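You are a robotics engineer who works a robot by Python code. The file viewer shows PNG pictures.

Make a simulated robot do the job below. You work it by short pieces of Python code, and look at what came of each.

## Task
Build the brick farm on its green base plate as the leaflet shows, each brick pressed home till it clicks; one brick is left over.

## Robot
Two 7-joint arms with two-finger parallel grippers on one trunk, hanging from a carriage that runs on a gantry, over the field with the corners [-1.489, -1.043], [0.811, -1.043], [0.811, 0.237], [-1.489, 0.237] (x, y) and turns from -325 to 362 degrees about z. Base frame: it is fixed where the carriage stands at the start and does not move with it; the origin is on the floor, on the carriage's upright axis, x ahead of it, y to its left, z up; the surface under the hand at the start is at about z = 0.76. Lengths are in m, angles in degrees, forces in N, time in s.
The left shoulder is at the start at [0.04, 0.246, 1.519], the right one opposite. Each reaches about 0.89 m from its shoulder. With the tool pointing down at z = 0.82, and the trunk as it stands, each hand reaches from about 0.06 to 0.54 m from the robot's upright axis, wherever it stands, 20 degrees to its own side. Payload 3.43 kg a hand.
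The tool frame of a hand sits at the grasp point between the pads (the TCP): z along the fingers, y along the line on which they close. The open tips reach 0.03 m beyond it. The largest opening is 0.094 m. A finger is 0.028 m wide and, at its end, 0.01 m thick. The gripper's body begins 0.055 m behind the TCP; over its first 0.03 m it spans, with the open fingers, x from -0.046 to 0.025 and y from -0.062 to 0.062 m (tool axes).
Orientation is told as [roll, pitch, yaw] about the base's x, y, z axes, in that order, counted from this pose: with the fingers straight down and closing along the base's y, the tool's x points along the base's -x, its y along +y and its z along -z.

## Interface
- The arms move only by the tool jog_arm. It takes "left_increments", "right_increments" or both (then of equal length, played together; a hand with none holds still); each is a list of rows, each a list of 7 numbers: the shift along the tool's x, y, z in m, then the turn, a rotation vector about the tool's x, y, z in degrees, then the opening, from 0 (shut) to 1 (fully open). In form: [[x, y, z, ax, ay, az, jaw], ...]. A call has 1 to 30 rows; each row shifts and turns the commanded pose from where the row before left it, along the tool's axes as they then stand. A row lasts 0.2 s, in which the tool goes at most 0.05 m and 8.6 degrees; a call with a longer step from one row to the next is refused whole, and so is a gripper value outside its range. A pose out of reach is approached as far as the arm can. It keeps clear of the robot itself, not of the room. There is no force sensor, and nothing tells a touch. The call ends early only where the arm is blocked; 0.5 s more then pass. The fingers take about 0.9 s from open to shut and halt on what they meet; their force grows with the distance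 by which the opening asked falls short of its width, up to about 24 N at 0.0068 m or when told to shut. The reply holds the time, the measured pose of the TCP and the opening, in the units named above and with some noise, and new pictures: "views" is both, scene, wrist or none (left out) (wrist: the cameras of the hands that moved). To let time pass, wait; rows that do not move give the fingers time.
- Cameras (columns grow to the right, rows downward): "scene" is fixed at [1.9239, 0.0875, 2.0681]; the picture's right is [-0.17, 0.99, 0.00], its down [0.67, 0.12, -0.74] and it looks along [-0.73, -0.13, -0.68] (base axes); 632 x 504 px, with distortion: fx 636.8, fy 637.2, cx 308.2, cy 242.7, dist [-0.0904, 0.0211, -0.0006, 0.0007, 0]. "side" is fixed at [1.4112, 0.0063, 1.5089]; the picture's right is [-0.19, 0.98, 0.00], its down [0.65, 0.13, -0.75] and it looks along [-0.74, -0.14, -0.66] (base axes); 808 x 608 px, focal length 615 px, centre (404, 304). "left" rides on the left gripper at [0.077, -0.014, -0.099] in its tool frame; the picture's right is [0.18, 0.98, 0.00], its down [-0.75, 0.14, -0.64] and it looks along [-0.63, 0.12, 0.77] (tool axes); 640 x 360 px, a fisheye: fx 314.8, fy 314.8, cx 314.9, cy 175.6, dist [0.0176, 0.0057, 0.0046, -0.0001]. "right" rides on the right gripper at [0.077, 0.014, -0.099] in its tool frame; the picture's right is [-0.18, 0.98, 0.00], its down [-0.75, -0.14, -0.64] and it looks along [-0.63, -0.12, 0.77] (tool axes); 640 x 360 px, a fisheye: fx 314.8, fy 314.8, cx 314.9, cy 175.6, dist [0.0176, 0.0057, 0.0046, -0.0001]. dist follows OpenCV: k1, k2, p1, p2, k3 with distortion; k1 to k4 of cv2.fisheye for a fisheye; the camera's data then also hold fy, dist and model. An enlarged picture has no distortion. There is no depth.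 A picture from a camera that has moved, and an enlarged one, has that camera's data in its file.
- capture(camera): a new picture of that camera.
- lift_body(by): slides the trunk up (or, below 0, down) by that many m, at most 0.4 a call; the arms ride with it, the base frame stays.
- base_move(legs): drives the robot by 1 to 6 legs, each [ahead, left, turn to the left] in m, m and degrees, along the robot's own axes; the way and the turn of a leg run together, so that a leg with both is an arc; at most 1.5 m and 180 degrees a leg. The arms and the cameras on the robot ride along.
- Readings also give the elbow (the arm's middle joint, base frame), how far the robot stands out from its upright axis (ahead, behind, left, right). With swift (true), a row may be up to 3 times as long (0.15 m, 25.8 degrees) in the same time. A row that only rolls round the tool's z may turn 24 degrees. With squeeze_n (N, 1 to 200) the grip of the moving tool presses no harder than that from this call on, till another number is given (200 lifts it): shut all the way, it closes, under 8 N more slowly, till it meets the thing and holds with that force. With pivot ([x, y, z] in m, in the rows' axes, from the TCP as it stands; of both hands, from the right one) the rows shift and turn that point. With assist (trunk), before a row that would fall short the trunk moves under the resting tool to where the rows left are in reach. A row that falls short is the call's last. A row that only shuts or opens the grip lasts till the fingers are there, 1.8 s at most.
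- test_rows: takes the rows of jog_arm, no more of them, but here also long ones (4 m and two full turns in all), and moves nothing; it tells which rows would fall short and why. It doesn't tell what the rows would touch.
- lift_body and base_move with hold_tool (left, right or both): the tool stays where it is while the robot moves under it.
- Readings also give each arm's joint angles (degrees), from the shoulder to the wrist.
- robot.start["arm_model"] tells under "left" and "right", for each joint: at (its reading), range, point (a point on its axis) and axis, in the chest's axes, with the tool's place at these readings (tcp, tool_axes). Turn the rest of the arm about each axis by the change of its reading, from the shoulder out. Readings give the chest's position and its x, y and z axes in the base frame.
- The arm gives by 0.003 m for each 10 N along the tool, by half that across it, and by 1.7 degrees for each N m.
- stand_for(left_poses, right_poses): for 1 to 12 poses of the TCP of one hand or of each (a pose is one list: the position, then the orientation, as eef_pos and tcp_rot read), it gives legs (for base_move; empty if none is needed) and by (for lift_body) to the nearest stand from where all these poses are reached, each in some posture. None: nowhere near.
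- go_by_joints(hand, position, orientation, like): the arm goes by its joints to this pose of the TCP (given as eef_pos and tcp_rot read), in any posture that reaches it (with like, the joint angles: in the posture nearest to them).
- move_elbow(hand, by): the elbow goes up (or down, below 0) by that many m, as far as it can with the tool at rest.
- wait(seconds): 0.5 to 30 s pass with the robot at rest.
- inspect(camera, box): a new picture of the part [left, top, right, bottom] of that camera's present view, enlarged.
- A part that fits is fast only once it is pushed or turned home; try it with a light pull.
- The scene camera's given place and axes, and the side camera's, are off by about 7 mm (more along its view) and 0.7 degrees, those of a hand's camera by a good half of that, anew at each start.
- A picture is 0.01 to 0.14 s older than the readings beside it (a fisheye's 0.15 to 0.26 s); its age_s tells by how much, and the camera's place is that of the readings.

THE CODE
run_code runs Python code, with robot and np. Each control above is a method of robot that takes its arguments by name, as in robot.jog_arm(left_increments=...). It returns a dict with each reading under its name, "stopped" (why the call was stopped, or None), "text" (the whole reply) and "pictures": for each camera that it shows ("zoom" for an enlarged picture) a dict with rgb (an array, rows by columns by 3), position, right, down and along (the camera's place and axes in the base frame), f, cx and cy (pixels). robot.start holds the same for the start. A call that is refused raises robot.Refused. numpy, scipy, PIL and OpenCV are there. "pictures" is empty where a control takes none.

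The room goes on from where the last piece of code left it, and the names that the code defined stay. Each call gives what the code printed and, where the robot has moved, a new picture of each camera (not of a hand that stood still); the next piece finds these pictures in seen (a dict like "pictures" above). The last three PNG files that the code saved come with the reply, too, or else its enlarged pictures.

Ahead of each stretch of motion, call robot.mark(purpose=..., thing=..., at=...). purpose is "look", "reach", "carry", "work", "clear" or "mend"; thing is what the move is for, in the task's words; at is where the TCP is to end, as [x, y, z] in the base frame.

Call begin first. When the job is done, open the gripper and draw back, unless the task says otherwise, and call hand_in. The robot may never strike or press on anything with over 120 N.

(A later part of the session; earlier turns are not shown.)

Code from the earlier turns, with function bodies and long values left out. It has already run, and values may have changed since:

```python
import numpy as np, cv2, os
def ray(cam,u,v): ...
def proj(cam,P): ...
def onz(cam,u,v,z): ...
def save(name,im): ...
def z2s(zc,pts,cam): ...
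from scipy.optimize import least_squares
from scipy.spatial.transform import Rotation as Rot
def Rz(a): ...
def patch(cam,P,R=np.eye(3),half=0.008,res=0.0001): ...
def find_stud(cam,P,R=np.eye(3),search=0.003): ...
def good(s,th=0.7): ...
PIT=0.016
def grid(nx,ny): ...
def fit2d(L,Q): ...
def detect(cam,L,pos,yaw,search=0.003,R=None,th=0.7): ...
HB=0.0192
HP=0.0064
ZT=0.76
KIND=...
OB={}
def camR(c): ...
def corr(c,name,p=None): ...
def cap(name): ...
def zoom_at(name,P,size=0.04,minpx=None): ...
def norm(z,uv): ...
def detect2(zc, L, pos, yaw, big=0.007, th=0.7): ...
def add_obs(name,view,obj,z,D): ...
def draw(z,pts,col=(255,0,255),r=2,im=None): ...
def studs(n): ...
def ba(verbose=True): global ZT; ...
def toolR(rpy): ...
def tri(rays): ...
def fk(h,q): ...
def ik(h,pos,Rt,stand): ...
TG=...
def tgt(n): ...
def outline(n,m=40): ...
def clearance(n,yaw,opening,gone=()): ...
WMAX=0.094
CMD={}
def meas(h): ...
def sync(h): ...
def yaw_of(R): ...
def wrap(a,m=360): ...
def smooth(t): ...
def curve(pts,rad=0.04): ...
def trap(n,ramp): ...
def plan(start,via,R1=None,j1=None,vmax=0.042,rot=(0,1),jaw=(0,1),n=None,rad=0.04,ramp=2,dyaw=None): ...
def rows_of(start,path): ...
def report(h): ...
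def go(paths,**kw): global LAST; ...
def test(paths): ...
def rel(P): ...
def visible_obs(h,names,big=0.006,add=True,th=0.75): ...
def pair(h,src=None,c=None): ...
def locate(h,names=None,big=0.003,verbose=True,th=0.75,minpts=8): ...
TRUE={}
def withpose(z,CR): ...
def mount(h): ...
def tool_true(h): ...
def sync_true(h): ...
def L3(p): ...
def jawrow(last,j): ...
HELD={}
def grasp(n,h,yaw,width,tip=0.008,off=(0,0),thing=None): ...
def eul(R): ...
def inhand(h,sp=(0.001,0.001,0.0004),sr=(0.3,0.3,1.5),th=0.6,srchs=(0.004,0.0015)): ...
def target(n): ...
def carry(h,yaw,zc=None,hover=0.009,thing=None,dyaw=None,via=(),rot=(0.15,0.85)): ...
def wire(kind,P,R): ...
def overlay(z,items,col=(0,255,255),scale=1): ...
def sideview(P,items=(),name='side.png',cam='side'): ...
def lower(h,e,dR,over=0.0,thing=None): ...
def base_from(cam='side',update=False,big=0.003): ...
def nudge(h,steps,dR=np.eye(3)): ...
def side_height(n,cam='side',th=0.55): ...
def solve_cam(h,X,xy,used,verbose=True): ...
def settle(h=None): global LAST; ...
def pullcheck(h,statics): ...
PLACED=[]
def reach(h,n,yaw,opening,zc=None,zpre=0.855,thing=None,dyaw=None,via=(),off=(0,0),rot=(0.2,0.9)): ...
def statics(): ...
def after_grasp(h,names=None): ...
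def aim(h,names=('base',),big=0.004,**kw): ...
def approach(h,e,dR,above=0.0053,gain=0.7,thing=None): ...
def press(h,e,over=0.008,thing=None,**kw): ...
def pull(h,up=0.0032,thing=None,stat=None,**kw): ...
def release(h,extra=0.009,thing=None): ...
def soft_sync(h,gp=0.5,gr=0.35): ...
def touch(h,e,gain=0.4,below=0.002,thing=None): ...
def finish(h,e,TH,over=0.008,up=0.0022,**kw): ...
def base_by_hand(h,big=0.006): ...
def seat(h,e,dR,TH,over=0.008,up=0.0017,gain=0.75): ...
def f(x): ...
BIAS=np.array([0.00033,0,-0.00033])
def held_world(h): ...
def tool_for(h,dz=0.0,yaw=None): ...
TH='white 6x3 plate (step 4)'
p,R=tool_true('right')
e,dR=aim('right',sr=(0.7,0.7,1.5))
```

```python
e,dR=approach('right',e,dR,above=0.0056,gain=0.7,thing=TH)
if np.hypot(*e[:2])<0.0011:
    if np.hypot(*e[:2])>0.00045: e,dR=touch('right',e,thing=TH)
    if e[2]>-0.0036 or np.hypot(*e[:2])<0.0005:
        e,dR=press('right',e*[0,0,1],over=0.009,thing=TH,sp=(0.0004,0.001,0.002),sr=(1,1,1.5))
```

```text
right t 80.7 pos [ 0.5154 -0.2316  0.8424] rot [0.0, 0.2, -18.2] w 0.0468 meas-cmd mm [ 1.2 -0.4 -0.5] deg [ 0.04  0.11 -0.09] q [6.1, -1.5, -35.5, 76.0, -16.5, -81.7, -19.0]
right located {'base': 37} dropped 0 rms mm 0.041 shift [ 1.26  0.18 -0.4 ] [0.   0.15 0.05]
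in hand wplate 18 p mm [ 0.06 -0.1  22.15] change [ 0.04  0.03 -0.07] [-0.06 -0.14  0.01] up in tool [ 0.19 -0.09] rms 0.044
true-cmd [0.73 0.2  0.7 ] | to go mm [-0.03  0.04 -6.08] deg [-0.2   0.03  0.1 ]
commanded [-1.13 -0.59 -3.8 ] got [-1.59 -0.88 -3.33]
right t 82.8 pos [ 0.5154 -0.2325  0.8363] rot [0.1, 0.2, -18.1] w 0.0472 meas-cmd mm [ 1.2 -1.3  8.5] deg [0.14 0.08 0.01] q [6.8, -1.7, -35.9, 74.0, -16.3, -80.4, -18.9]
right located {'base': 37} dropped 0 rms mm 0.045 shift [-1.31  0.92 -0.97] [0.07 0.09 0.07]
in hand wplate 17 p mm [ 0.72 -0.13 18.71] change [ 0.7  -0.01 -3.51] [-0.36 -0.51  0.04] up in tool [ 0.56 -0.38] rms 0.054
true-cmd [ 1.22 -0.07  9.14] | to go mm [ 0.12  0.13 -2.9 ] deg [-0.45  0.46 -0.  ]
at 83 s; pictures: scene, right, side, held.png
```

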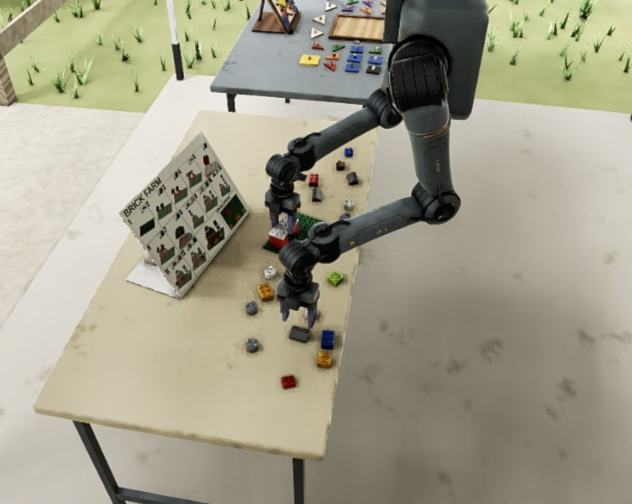

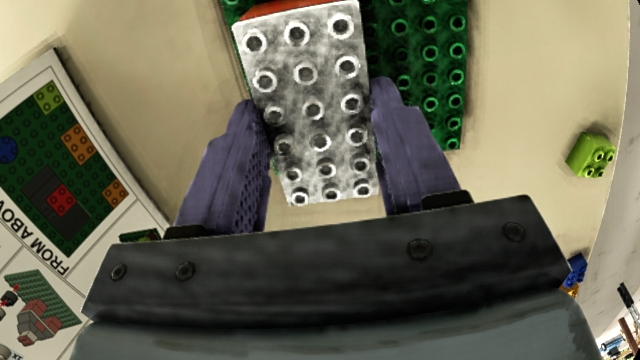

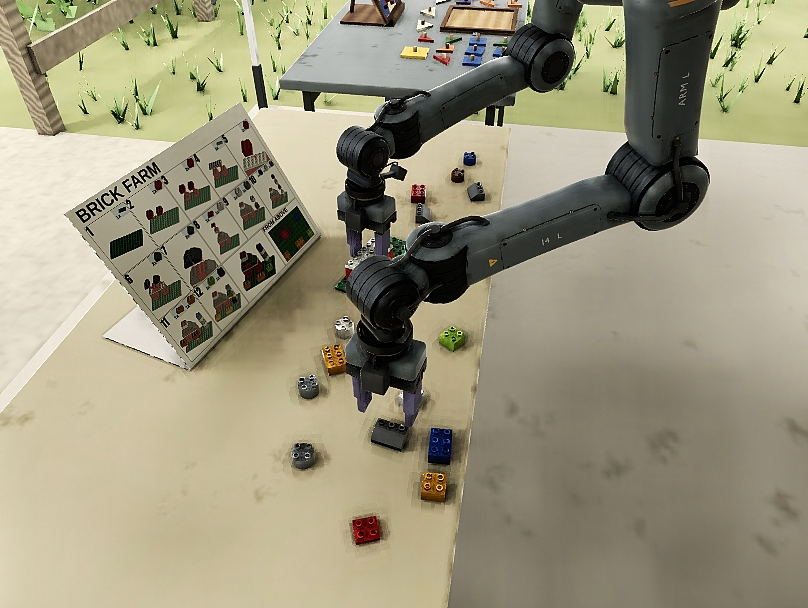

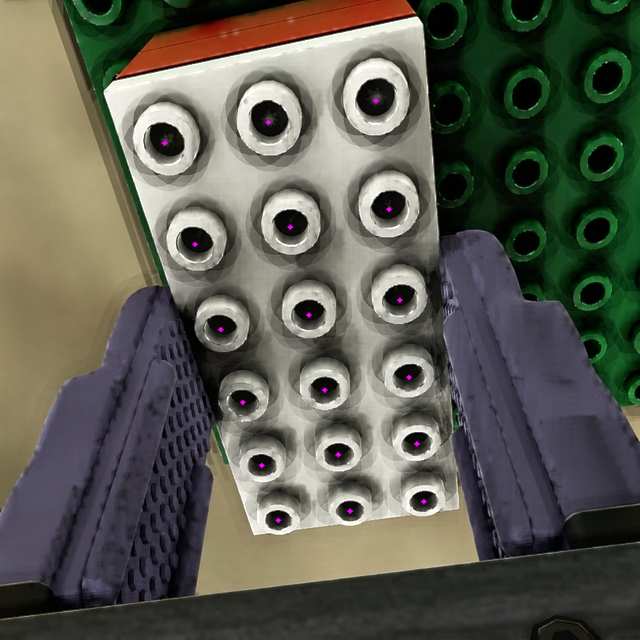

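```python
def placed_height(h,n,sp=(0.0003,0.0003,0.003),th=0.6):
    """height of a placed piece over its seat, from the hand camera (call locate first)"""
    P,R=target(n); L=KIND[OB[n]['kind']]['L']; z=zoom_at(h,P,0.052 if n=='wplate' else 0.032); zt=withpose(z,TRUE[h])
    D=detect(zt,L,P+[0,0,0.001],0,0.003,R=R,th=th)
    if len(D)<2: print(n,'few studs'); return None
    l=np.array([d['l'] for d in D]); xy=np.array([norm(z,d['uv']) for d in D]); C,Rc=TRUE[h]
    def f(x):
        k=(P+x[:3]+l@(Rot.from_rotvec(x[3:]).as_matrix()@R).T-C)@Rc
        return np.r_[((k[:,:2]/k[:,2:]-xy)*k[:,2:]).ravel()/0.0001,x[:3]/sp,x[3:]/np.radians([1,1,0.3])]
    x=least_squares(f,np.zeros(6),x_scale=0.001,loss='soft_l1',f_scale=2).x
    print(n,len(D),'studs; off its seat mm',np.round(x[:3]*1000,2),'deg',np.round(np.degrees(x[3:]),2)); save('held.png',draw(zt,P+L@R.T)); return x
h='right'; c=CMD[h]; H=HELD[h]; p,R=tool_true(h); off=np.array([0.0009,0.0002,0.0006])
top=tgt('wplate')-[0,0,0]; zcontact=top[2]+0.03-off[2]   # commanded height at which the tips meet the seated plate
robot.mark(purpose='work',thing=TH,at=L3(top+[0,0,0.03]))
def W(z,j,xy=None): return dict(p=np.r_[c['p'][:2] if xy is None else xy,z],R=c['R'],j=j)
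z0=c['p'][2]+0.0083; jo=0.055/WMAX; jc=0.026/WMAX
path=[W(c['p'][2]+0.005,c['j']),W(z0,c['j']),W(z0,jo),W(z0+0.008,jo),W(zcontact+0.008,jo),W(zcontact+0.008,jc)]
path+=[W(zcontact+d/1000,jc) for d in(4,0,-4,-8,-12,-15)]
print(np.round((zcontact-z0)*1000,1))
go({h:path}); settle(); PLACED.append('wplate'); HELD[h]=None
locate(h,['base']); p,R=tool_true(h); print('tips over seated stud tops mm',round((p[2]-0.03-top[2])*1000,2),'true-cmd',np.round((p-CMD[h]['p'])*1000,2)); placed_height(h,'wplate')
```

```text
9.0
right t 87.0 pos [ 0.5166 -0.2322  0.8456] rot [0.0, 0.1, -18.0] w 0.0265 meas-cmd mm [ 2.4 -1.  15.5] deg [0.01 0.01 0.11] q [6.2, -1.6, -35.4, 76.1, -16.8, -81.9, -18.8]
right located {'base': 42} dropped 1 rms mm 0.045 shift [0.16 0.7  0.02] [0.07 0.05 0.05]
tips over seated stud tops mm 0.5 true-cmd [ 0.69  0.66 16.1 ]
wplate 10 studs; off its seat mm [ 0.09 -0.15 -0.03] deg [-0.04 -0.13  0.04]
at 88 s; pictures: scene, right, side, held.png
```

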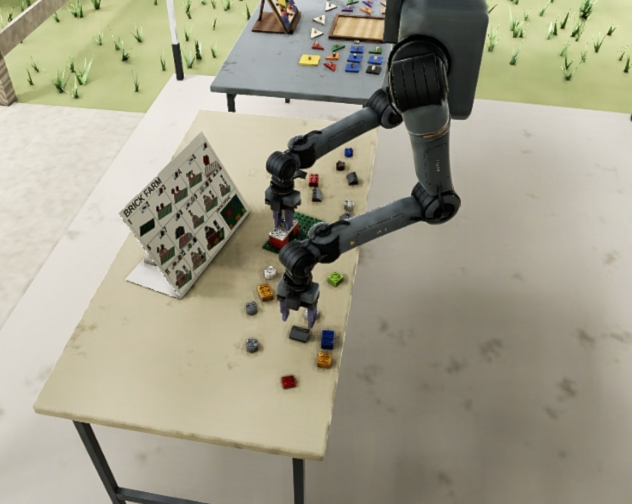

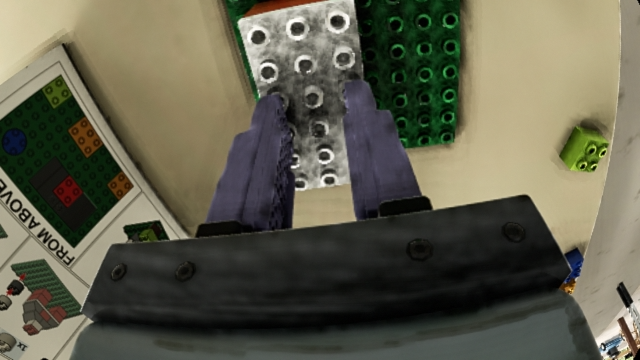

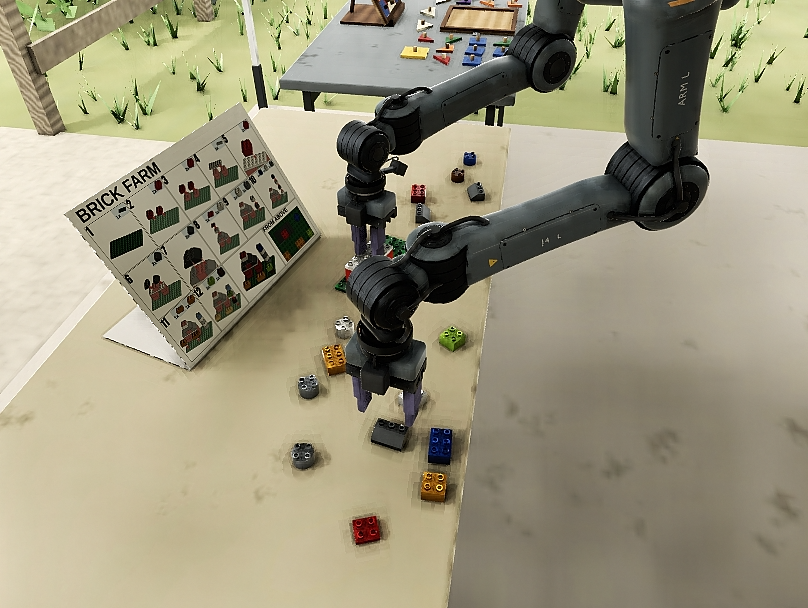

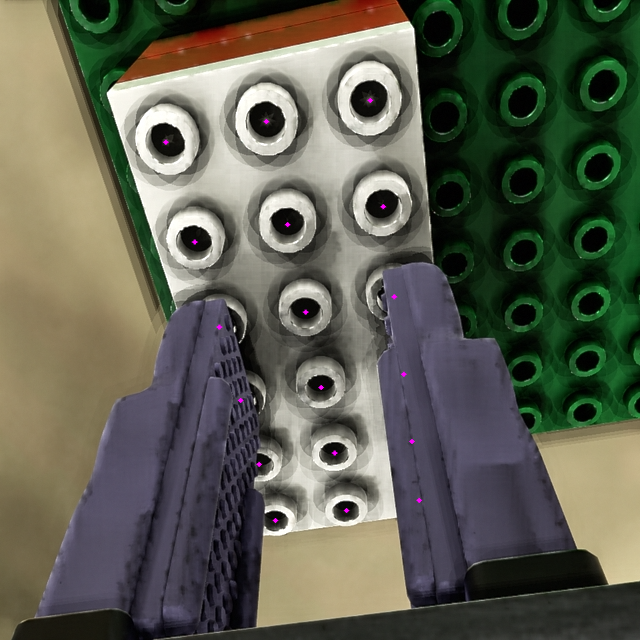

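```python
def fetch(n,h,yaw,width,opening,tip=0.0085,zc=None,thing=None,off=(0,0),dyaw=None,via=(),rot=(0.2,0.75),comp=(0,0,0)):
    """from the last place straight down onto the next brick, and grip"""
    o=OB[n]; P=np.r_[o['pos'][:2],ZT+tip+0.03]+Rz(o['yaw'])@[*off,0]+comp; p0=CMD[h]['p']; zc=max(p0[2]+0.06,0.875) if zc is None else zc
    robot.mark(purpose='reach',thing=thing or n,at=L3(P))
    A=P+[0,0,0.012]
    path=plan(CMD[h],[[*p0[:2],zc],*via,[*P[:2],min(zc,0.89)],A],toolR([0,0,yaw]),opening/WMAX,rot=rot,jaw=(0.25,0.6),dyaw=dyaw,rad=0.05)
    q=path[-1]; path+=[dict(q,p=P+[0,0,0.004]),dict(q,p=P)]; path+=jawrow(path[-1],max(0,(width-0.010)/WMAX))
    r=robot.test_rows(**{h+'_increments':rows_of(CMD[h],path[:30])}); print(len(path),'rows',r['text'],'yaw',round(yaw_of(CMD[h]['R']),1),'->',round(yaw,1))
    if 'short' in r['text']: raise RuntimeError('reach')
    go({h:path}); o['moved']=True
    R=CMD[h]['R']; HELD[h]=dict(n=n,p=R.T@(o['pos']-CMD[h]['p']),R=R.T@Rz(o['yaw']),width=width)
TH='red 2x3 brick (step 5)'
print(clearance('redA',OB['redA']['yaw'],0.062))
fetch('redA','right',OB['redA']['yaw']-180,0.048,0.062,zc=0.905,thing=TH); after_grasp('right')
base_from(update=True,big=0.005)
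carry('right',-18,hover=0.009,thing=TH); settle(); e,dR=aim('right'); soft_sync('right',0.3,0.3)
```

```text
(np.float64(12.7), 'slB')
19 rows every row is in reach yaw -18.1 -> -83.4
right t 92.1 pos [ 0.2165 -0.1908  0.798 ] rot [0.1, 0.0, -83.3] w 0.0466 meas-cmd mm [-0.4 -1.1 -0.5] deg [ 0.01 -0.1   0.11] q [-13.2, -2.2, 10.2, 88.3, -1.3, -74.9, -14.8]
right located {'slB': 3} dropped 0 rms mm 0.013 shift [-0.29  0.04 -0.36] [0.   0.01 0.01]
true-cmd [-0.3   0.51  0.89] [-0.11 -0.08  0.02]
in hand redA 6 p mm [-0.62 -0.14 15.73] change [-0.11 -0.36  0.04] [-0.02 -0.03  0.14] up in tool [-0.09  0.05] rms 0.041
base by side 10 moved mm [ 0.77 -1.26] deg -0.03 scale 1.0007 rms 0.1
13 rows every row is in reach yaw -83.4 -> -17.9
right t 95.7 pos [ 0.5142 -0.2311  0.8626] rot [0.0, -0.3, -18.0] w 0.0466 meas-cmd mm [-0.8  0.9  3.3] deg [-0.12 -0.18 -0.08] q [4.6, -1.8, -34.1, 80.3, -15.7, -84.8, -21.2]
right located {'base': 35} dropped 1 rms mm 0.044 shift [ 0.34 -1.41  0.36] [-0.    0.1  -0.01]
in hand redA 6 p mm [-0.49 -0.09 15.62] change [ 0.13  0.05 -0.11] [ 0.03 -0.27  0.05] up in tool [0.18 0.08] rms 0.057
true-cmd [-0.2   0.69  4.37] | to go mm [  0.26  -0.79 -13.48] deg [0.08 0.43 0.08]
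right true-cmd mm [-0.2   0.69  4.37] deg [ 0.04 -0.18 -0.03]
at 96 s; pictures: scene, right, side, held.png
```

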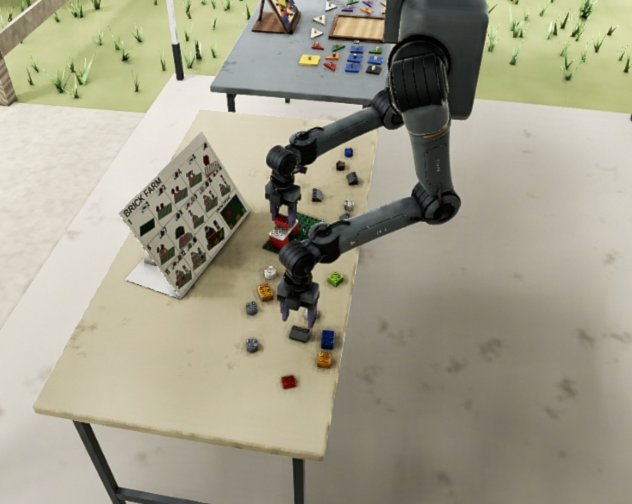

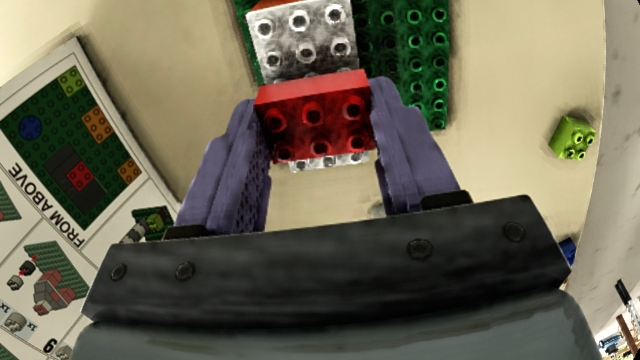

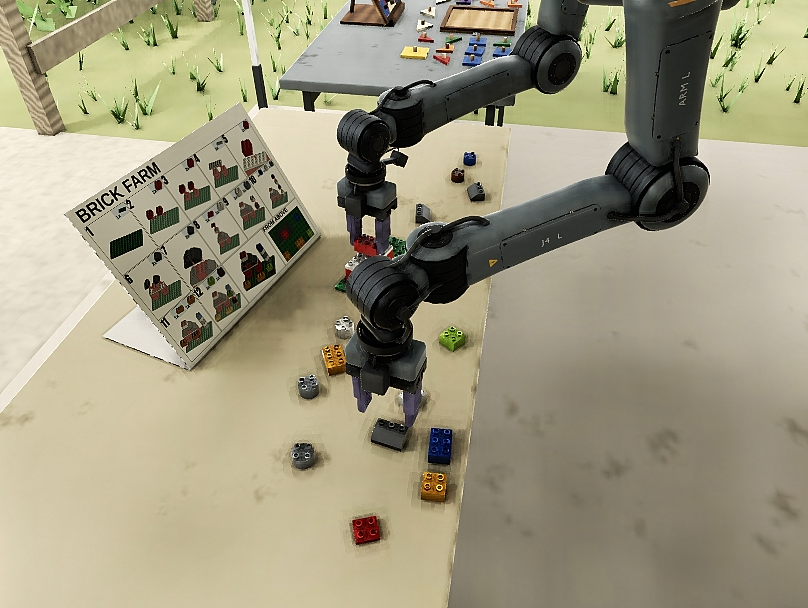

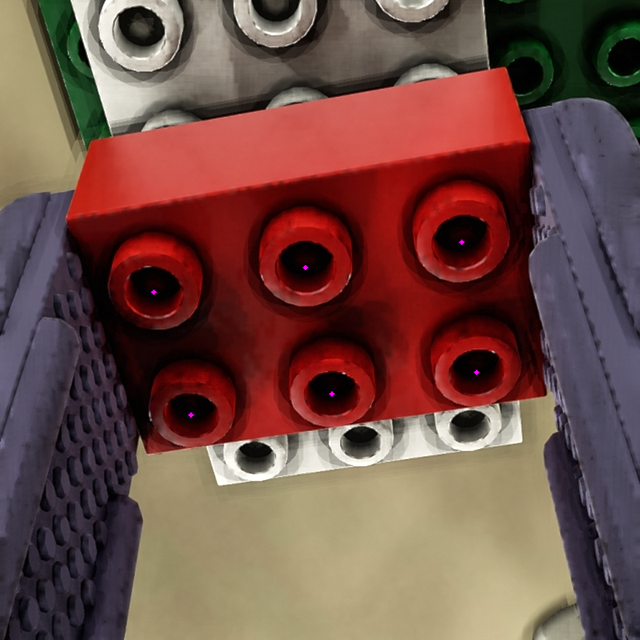

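```python
def carry(h,yaw,zc=None,hover=0.009,thing=None,dyaw=None,via=(),rot=(0.15,0.85),side=(0,0,0),slow=0.012):
    P,R=tool_for(h,hover,yaw); P=P+Rz(OB['base']['yaw'])@np.array(side,float); p0=CMD[h]['p']; zc=max(p0[2]+0.05,P[2]+0.04) if zc is None else zc
    robot.mark(purpose='carry',thing=thing or HELD[h]['n'],at=L3(P))
    path=plan(CMD[h],[[*p0[:2],zc],*via,[*P[:2],zc],P+[0,0,slow]],R,rot=rot,dyaw=dyaw,rad=0.05)
    q=path[-1]; path+=[dict(q,p=P+[0,0,slow/3]),dict(q,p=P)]
    r=robot.test_rows(**{h+'_increments':rows_of(CMD[h],path[:30])})
    print(len(path),'rows',r['text'],'yaw',round(yaw_of(CMD[h]['R']),1),'->',round(yaw_of(R),1))
    if 'short' in r['text']: raise RuntimeError('reach')
    go({h:path})
e,dR=approach('right',e,np.eye(3),above=0.0085,gain=0.7,thing=TH)
```

```text
right t 97.0 pos [ 0.5157 -0.2337  0.8553] rot [0.0, -0.3, -18.0] w 0.0466 meas-cmd mm [ 0.6 -1.4 -0.4] deg [-0.13 -0.13 -0.07] q [5.1, -1.8, -34.5, 78.8, -15.5, -83.6, -21.1]
right located {'base': 35} dropped 1 rms mm 0.051 shift [ 0.96 -0.09  0.21] [ 0.09  0.11 -0.02]
in hand redA 6 p mm [-0.49 -0.08 15.63] change [ 0.13  0.06 -0.1 ] [ 0.04 -0.28  0.04] up in tool [0.19 0.09] rms 0.056
true-cmd [-0.09  0.07  1.28] | to go mm [ 0.02  0.2  -6.71] deg [0.18 0.44 0.09]
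commanded [ 0.19 -0.55 -4.98] got [ 0.25 -0.99 -6.77]
at 97 s; pictures: scene, right, side, held.png
```

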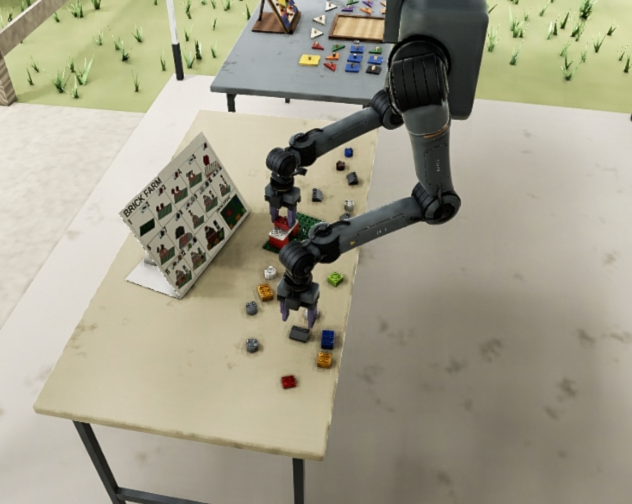

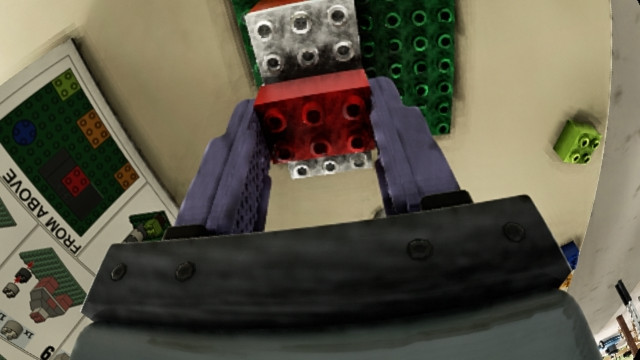

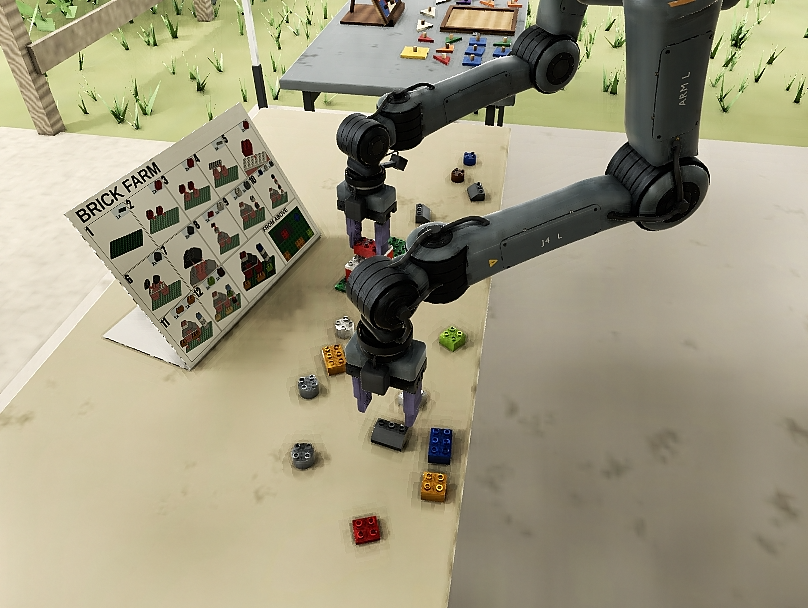

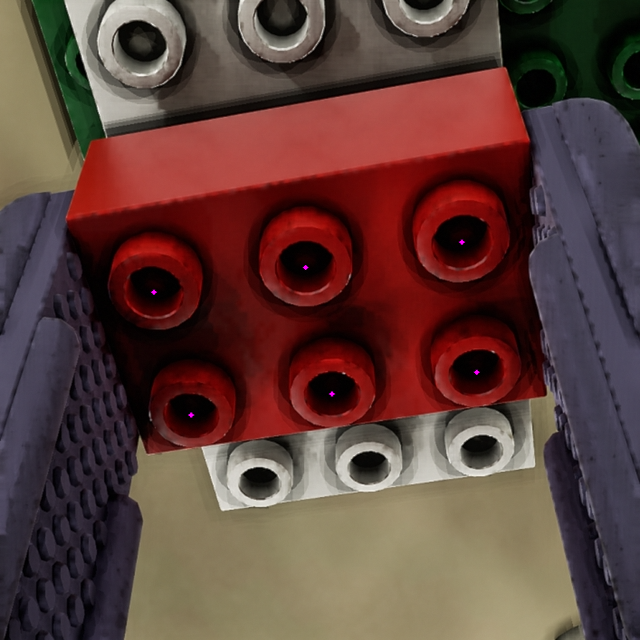

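```python
KW=dict(sp=(0.0004,0.001,0.0015))
e,dR=finish('right',e,TH,up=0.0015,**KW)
```

```text
right t 98.7 pos [ 0.5174 -0.2348  0.8487] rot [0.1, -0.1, -18.0] w 0.0471 meas-cmd mm [ 2.3 -2.5  7.8] deg [ 0.03  0.03 -0.07] q [5.9, -2.0, -35.1, 76.7, -15.1, -82.3, -20.9]
right located {'base': 36} dropped 1 rms mm 0.043 shift [ 0.51  0.66 -0.4 ] [ 0.05 -0.02  0.03]
in hand redA 6 p mm [-0.42 -0.08 14.93] change [ 0.2   0.06 -0.8 ] [-0.07 -0.22 -0.06] up in tool [ 0.13 -0.02] rms 0.053
true-cmd [ 0.28 -0.03  8.38] | to go mm [-0.25  0.23  0.19] deg [-0.08  0.26 -0.02]
right t 100.0 pos [ 0.5168 -0.233   0.847 ] rot [0.1, -0.2, -17.9] w 0.0469 meas-cmd mm [ 1.7 -0.7 -3.4] deg [-0.   -0.07  0.03] q [5.7, -1.8, -35.0, 77.1, -15.2, -82.4, -20.9]
right located {'base': 37} dropped 1 rms mm 0.052 shift [-0.82  0.27 -0.77] [ 0.02  0.05 -0.01]
in hand redA 6 p mm [-0.37 -0.08 14.86] change [ 0.25  0.06 -0.87] [-0.03 -0.2   0.02] up in tool [0.12 0.03] rms 0.048
true-cmd [ 0.29  0.04 -1.05] | to go mm [-0.2   0.16  0.06] deg [-0.02  0.25  0.05]
right located {'base': 37} dropped 1 rms mm 0.052 shift [-0.82  0.26 -0.77] [ 0.02  0.05 -0.01]
right located {'lime': 4} dropped 0 rms mm 0.017 shift [-0.45  0.13 -0.66] [-0.03  0.02  0.04]
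tool true-cmd [ 0.74 -0.11 -0.88] plate under tool moved [ 0.45 -0.15  0.17] tilt [-0.05 -0.03  0.05] corners up [0.23 0.16 0.03 0.1 ]
gap change under pull mm 0.14
at 101 s; pictures: scene, right, side, held.png
```

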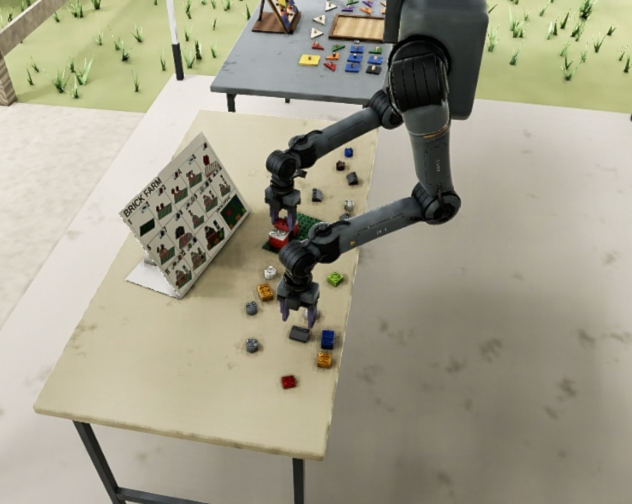

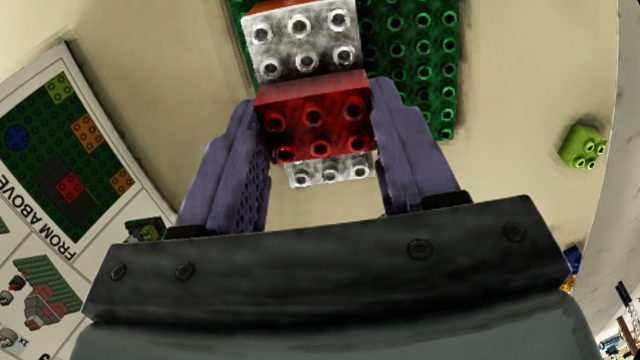

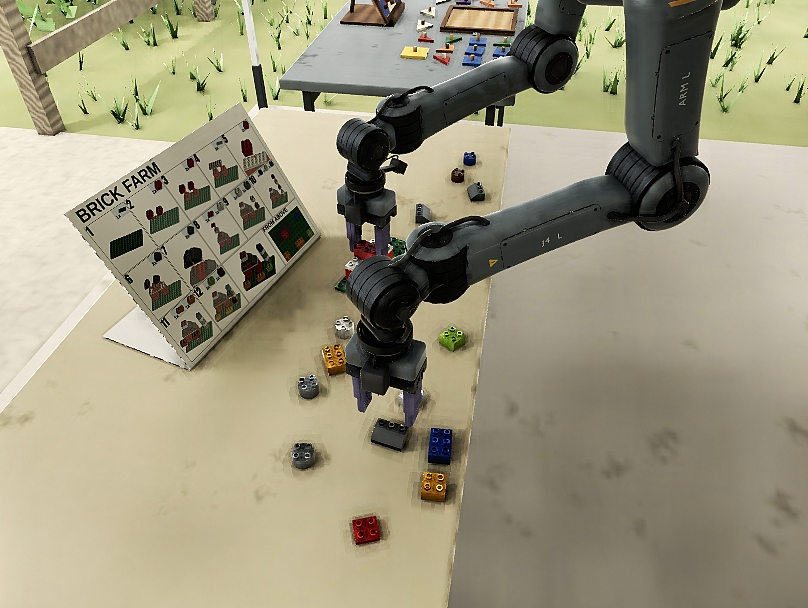

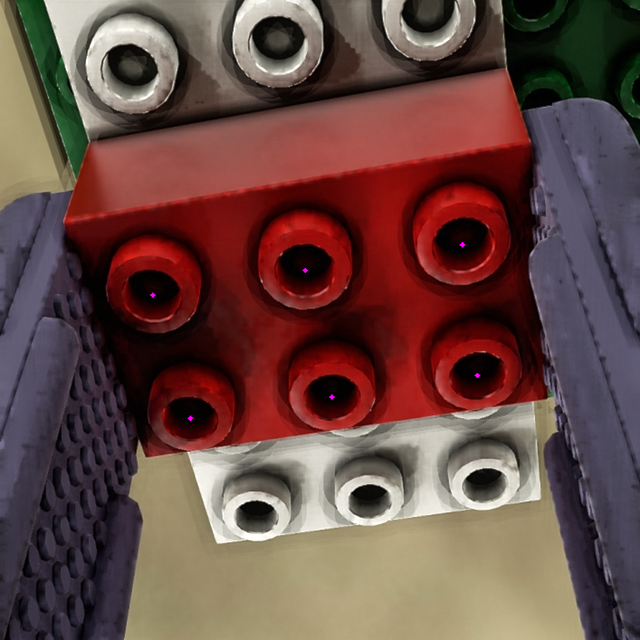

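```python
nudge('right',[[0,0,1.5]]); settle(); e,dR=aim('right',**KW); pullcheck('right',statics())
```

```text
right t 101.0 pos [ 0.516  -0.2321  0.8495] rot [0.2, -0.3, -18.1] w 0.0469 meas-cmd mm [ 0.9  0.2 -2.4] deg [ 0.06 -0.19 -0.17] q [5.5, -1.8, -34.8, 77.6, -15.3, -82.6, -20.9]
right located {'base': 37} dropped 1 rms mm 0.048 shift [ 0.22 -0.38 -1.29] [ 0.07  0.19 -0.01]
in hand redA 6 p mm [-0.39 -0.08 14.88] change [ 0.22  0.06 -0.85] [-0.05 -0.21 -0.02] up in tool [0.12 0.01] rms 0.052
true-cmd [ 0.24  0.11 -2.52] | to go mm [-0.18  0.11  0.05] deg [0.   0.27 0.03]
right located {'base': 37} dropped 1 rms mm 0.048 shift [ 0.21 -0.39 -1.29] [ 0.07  0.19 -0.01]
right located {'lime': 4} dropped 0 rms mm 0.009 shift [ 0.41 -0.04 -0.07] [-0.   -0.01  0.01]
tool true-cmd [ 0.78  0.36 -1.04] plate under tool moved [0.54 0.26 1.48] tilt [-0.07 -0.2   0.02] corners up [1.69 1.68 1.03 1.04]
at 102 s; pictures: scene, side, held.png
```

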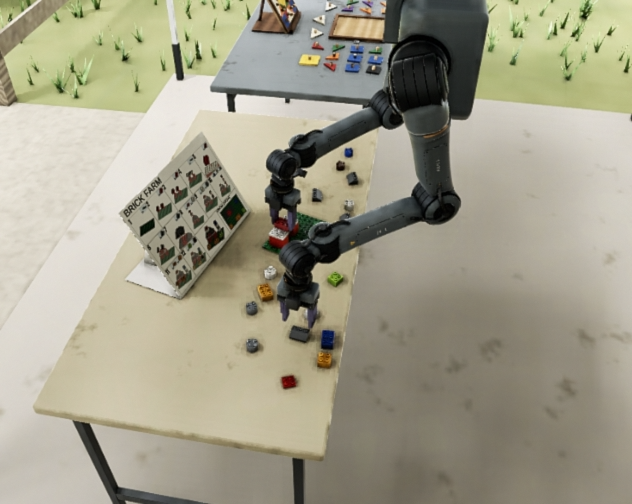

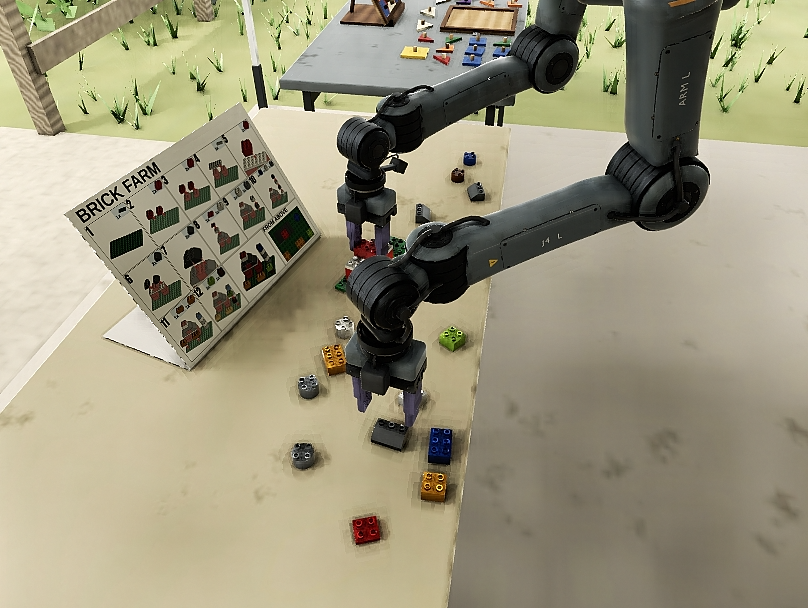

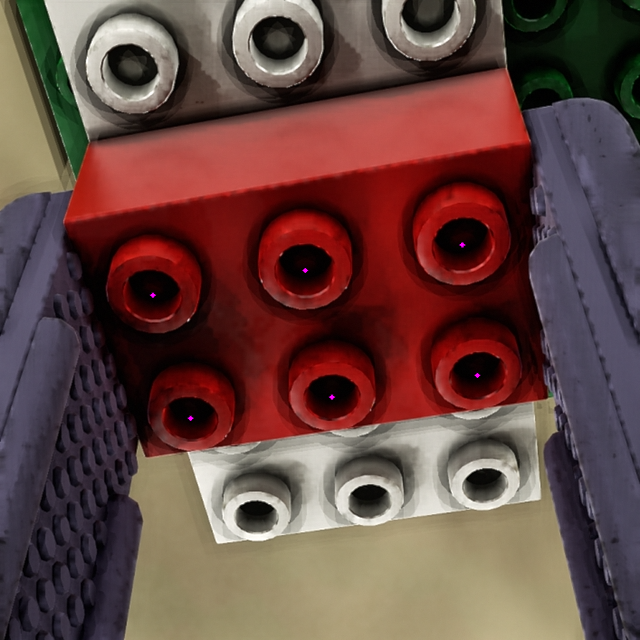

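```python
def settg(n,h,c,r,zb,a): TG[n]=dict(hand=h,loc=np.array([(5.5-c)*PIT,(r-3.5)*PIT,zb+KIND[OB[n]['kind']]['h']]),yaw=a,zb=zb)
settg('slB','right',5.5,2,2*HB+HP,180); settg('slA','right',2.5,2,3*HB+HP,0); settg('slC','right',4.5,2,3*HB+HP,180)
def grasp(n,h,yaw,width,tip=0.008,off=(0,0),thing=None):
    o=OB[n]; P=np.r_[o['pos'][:2],ZT+tip+0.03]+Rz(o['yaw'])@[*off,0]
    robot.mark(purpose='reach',thing=thing or n,at=L3(P))
    path=plan(CMD[h],[P+[0,0,min(0.035,0.7*(CMD[h]['p'][2]-P[2]))],P+[0,0,0.004]],toolR([0,0,yaw]),rot=(0,0.6),vmax=0.025)
    path+=[dict(path[-1],p=P)]; path+=jawrow(path[-1],max(0,(width-0.010)/WMAX))
    go({h:path}); o['moved']=True
    R=CMD[h]['R']; HELD[h]=dict(n=n,p=R.T@(o['pos']-CMD[h]['p']),R=R.T@Rz(o['yaw']),width=width)
release('right',thing=TH)
reach('right','slB',OB['slB']['yaw']-180,0.062,thing='dark grey slope (step 6, right)',off=(0.0015,0)); settle()
base_by_hand('right')
TH='dark grey slope (step 6, left)'
locate('left',statics(),big=0.004); soft_sync('left',0.5,0.3)
grasp('slD','left',OB['slD']['yaw'],0.048,tip=0.0055,off=(0.0015,0),thing=TH); after_grasp('left')
H=HELD['left']; save('a.png',overlay(H['z'],[('slp',H['p']+H['R']@[0,0,0.0006],H['R'])]))
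```

```text
right t 102.4 pos [ 0.5161 -0.235   0.8489] rot [0.2, -0.3, -18.1] w 0.0564 meas-cmd mm [ 1.  -2.7 -0.2] deg [ 0.06 -0.19 -0.17] q [5.5, -1.7, -34.8, 77.2, -15.3, -82.3, -21.0]
12 rows every row is in reach yaw -17.9 -> -82.0
right t 105.3 pos [ 0.2944 -0.1646  0.8524] rot [0.1, 0.2, -82.0] w 0.0614 meas-cmd mm [ 0.2  0.2 -2.6] deg [ 0.21 -0.07 -0.01] q [-20.2, 1.7, -5.4, 102.7, 1.9, -82.5, -3.3]
right located {'brownR': 4, 'slB': 3} dropped 0 rms mm 0.02 shift [-0.5   1.02 -0.58] [0.02 0.   0.  ]
base by right 64 moved mm [-0.28 -0.37] deg 0.03 scale 0.9984 rms 0.13
left located {'greyRA': 4, 'greyRB': 4, 'slD': 3, 'blue23': 6, 'rplate': 3} dropped 0 rms mm 0.033 shift [-0.53 -0.19  0.02] [ 0.02 -0.09  0.06]
left true-cmd mm [ 0.56 -0.27 -0.72] deg [ 0.25 -0.04 -0.08]
left t 107.7 pos [ 0.8817 -0.119   0.7948] rot [-0.1, -0.2, -10.3] w 0.0467 meas-cmd mm [ 1.  -0.3 -0.7] deg [-0.13 -0.18 -0.08] q [-14.5, -11.8, 28.3, 91.7, 10.9, -72.9, 37.9]
left located {'greyRA': 4, 'blue23': 6} dropped 0 rms mm 0.022 shift [ 0.67 -0.13 -0.74] [ 0.06 -0.04  0.05]
true-cmd [ 1.12 -0.19 -0.47] [-0.18 -0.08 -0.11]
in hand slD 3 p mm [ 2.58 -0.27 11.37] change [-0.08 -0.28  0.04] [ 0.01 -0.01  0.44] up in tool [-0.1  -0.15] rms 0.043
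at 108 s; pictures: scene, right, left, side, held.png, a.png
```

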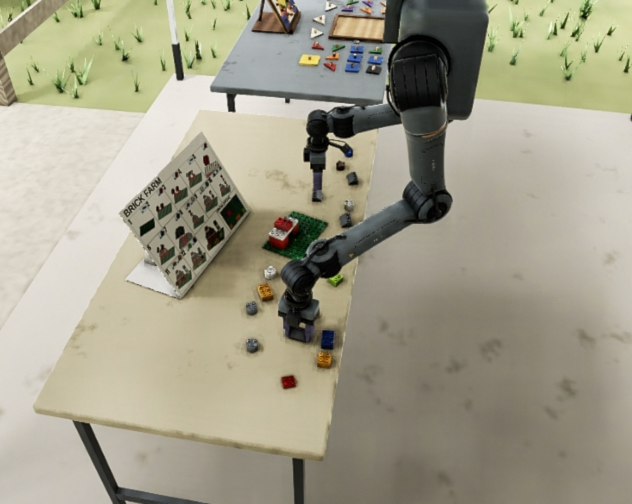

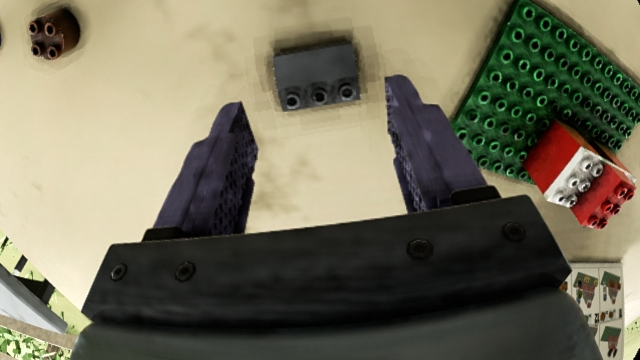

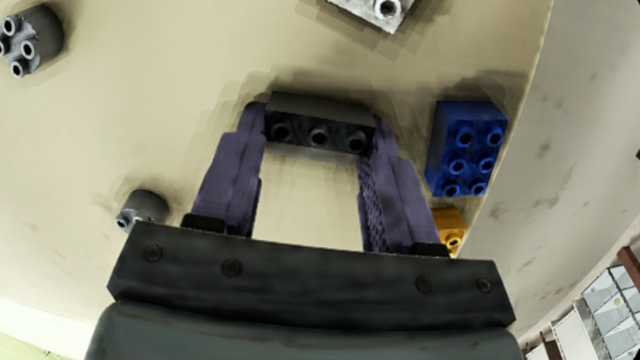

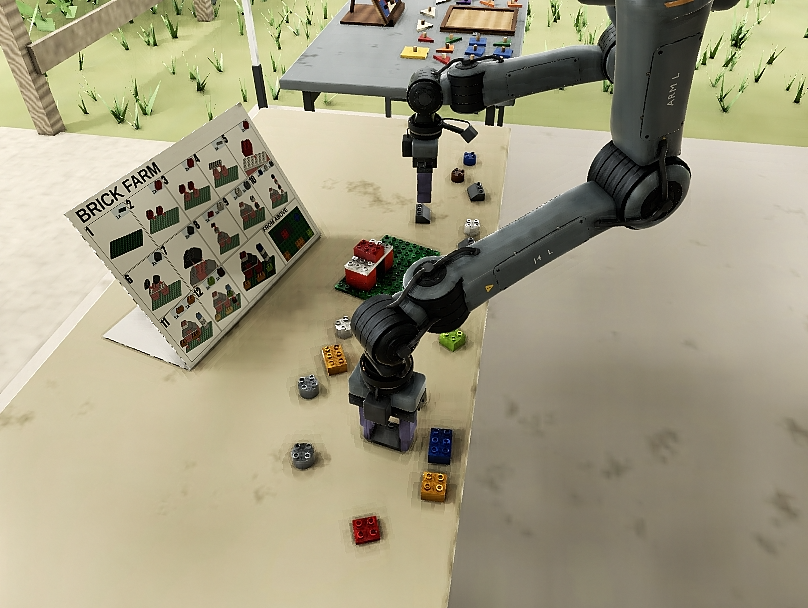

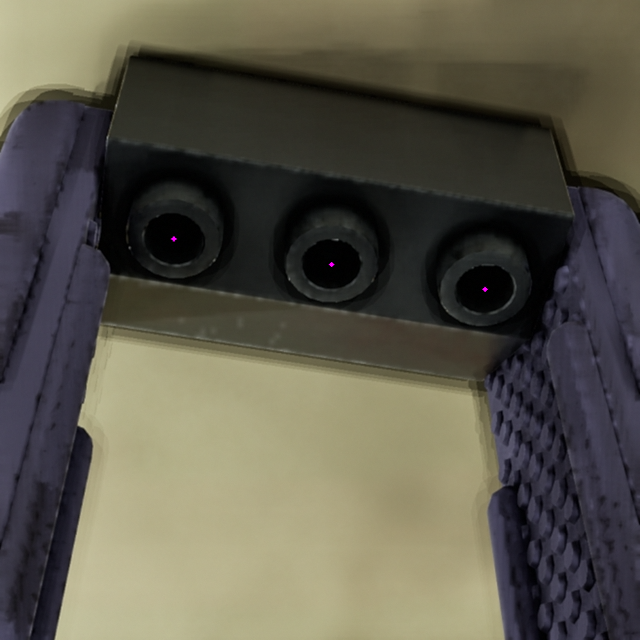

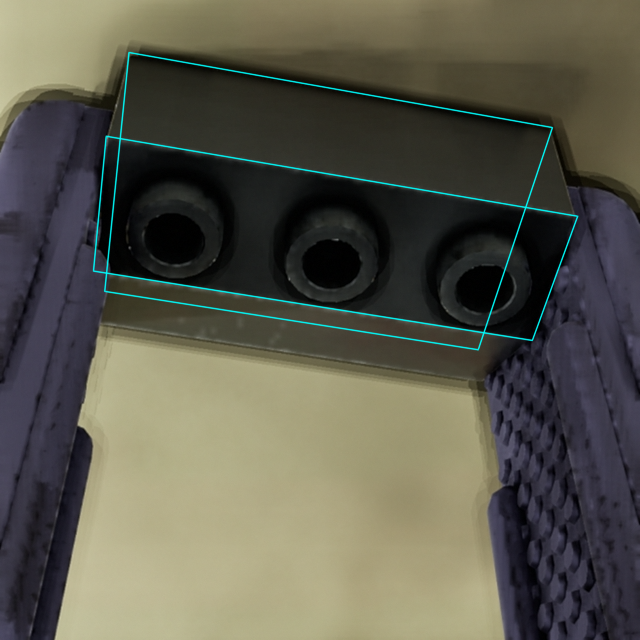

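```python
base_from(update=True,big=0.004); side_height('redA'); side_height('wplate')
carry('left',-18,hover=0.009,thing=TH,side=(0.004,0,0)); settle(); e,dR=aim('left'); soft_sync('left',0.3,0.3)
```

```text
base by side 36 moved mm [ 0.34 -0.09] deg -0.03 scale 1.0003 rms 0.1
redA side (stud, high by, aside) mm [(0.0, 0.03, 0.01), (1.0, 0.05, 0.01), (2.0, 0.07, 0.06), (3.0, -0.01, 0.03), (4.0, 0.1, 0.02), (5.0, 0.1, 0.01)]
wplate side (stud, high by, aside) mm [(0.0, 0.01, 0.05), (1.0, 0.03, -0.07), (2.0, -0.05, -0.05), (12.0, -0.12, 0.1), (13.0, -0.14, 0.08), (14.0, -0.13, 0.09), (15.0, -0.03, 0.04), (16.0, 0.04, 0.06), (17.0, -0.09, 0.01)]
15 rows every row is in reach yaw -10.2 -> -17.8
left t 111.5 pos [ 0.5523 -0.2462  0.8527] rot [-0.3, -0.3, -17.8] w 0.0469 meas-cmd mm [-0.  -1.8 -2.3] deg [-0.2  -0.14 -0.04] q [2.5, -5.4, -32.8, 78.7, 27.6, -82.7, 76.7]
left located {'base': 39} dropped 0 rms mm 0.039 shift [-1.72 -0.96  0.03] [-0.    0.08  0.12]
in hand slD 3 p mm [ 3.54 -0.39 13.1 ] change [ 0.96 -0.12  1.73] [ 0.09 -0.06 -0.15] up in tool [-0.05 -0.06] rms 0.116
true-cmd [ 0.07 -0.81 -1.02] | to go mm [-2.94  1.89 -6.25] deg [ 0.15  0.05 -0.03]
left true-cmd mm [ 0.07 -0.81 -1.02] deg [-0.05 -0.02 -0.12]
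at 112 s; pictures: scene, left, side, held.png
```

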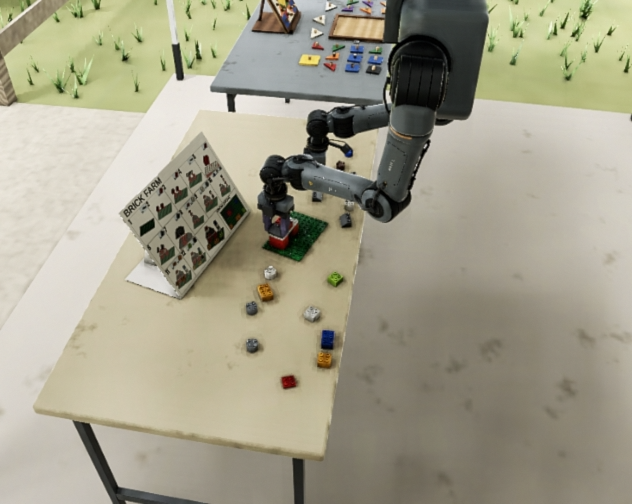

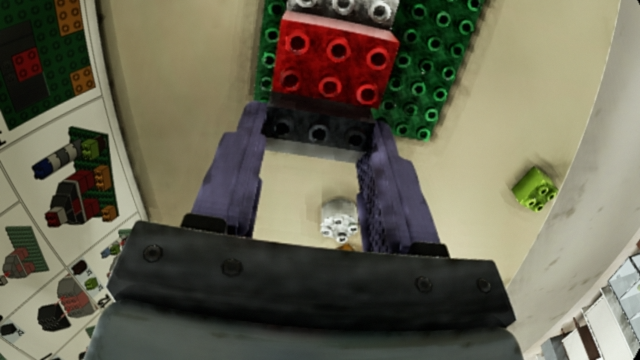

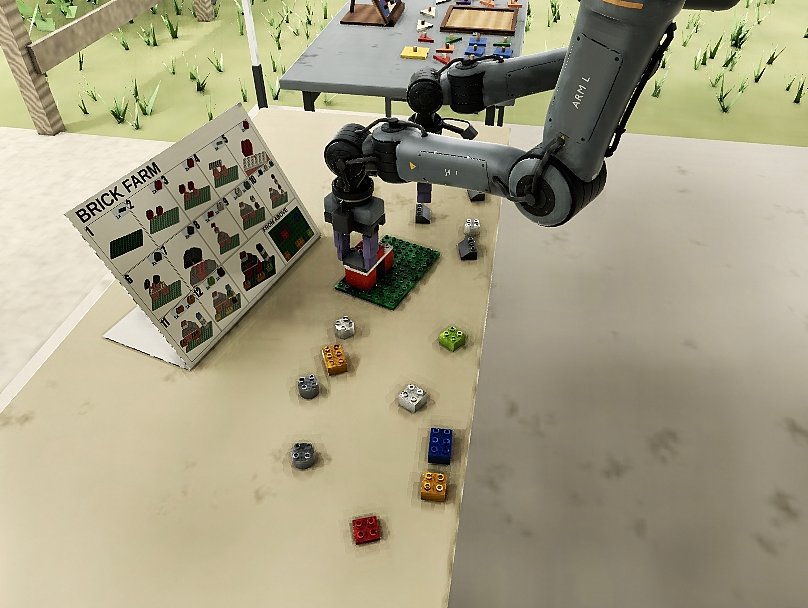

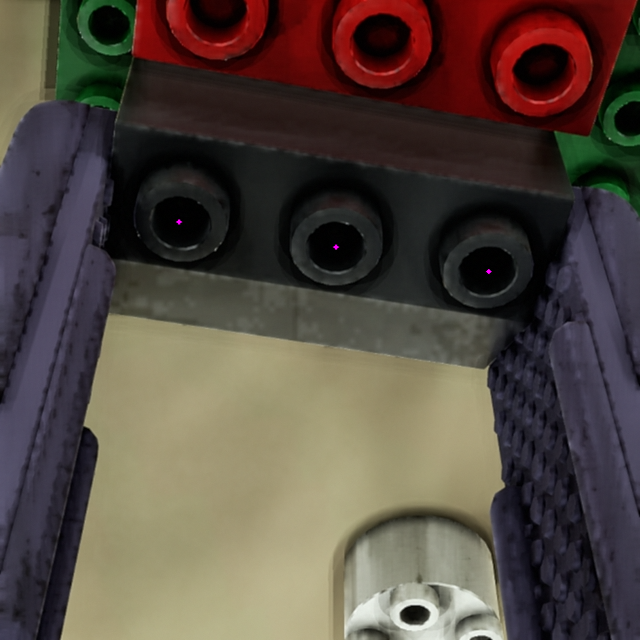

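```python
H=HELD['left']; H['p'],H['R']=H['p0'].copy(),H['R0'].copy(); inhand('left',sp=(0.003,0.001,0.005),sr=(1,0.5,1.5))
p,R=held_world('left'); print(np.round((tgt('slD')-p)*1000,2),eul(R))
z=sideview(p,[('slp',p+[0,0,0.0006],R)],'s1.png')
save('a.png',np.hstack([255*(H['z']['rgb']/255.)**0.6,overlay(H['z'],[('slp',H['p']+H['R']@[0,0,0.0006],H['R'])])]))
```

```text
in hand slD 3 p mm [ 2.69 -0.22 14.49] change [0.11 0.05 3.12] [ 0.05 -0.   -0.17] up in tool [-0.1 -0.1] rms 0.008
[-3.8   1.99 -4.85] [ -0.09  -0.04 -18.04]
at 112 s; pictures: held.png, s1.png, a.png
```

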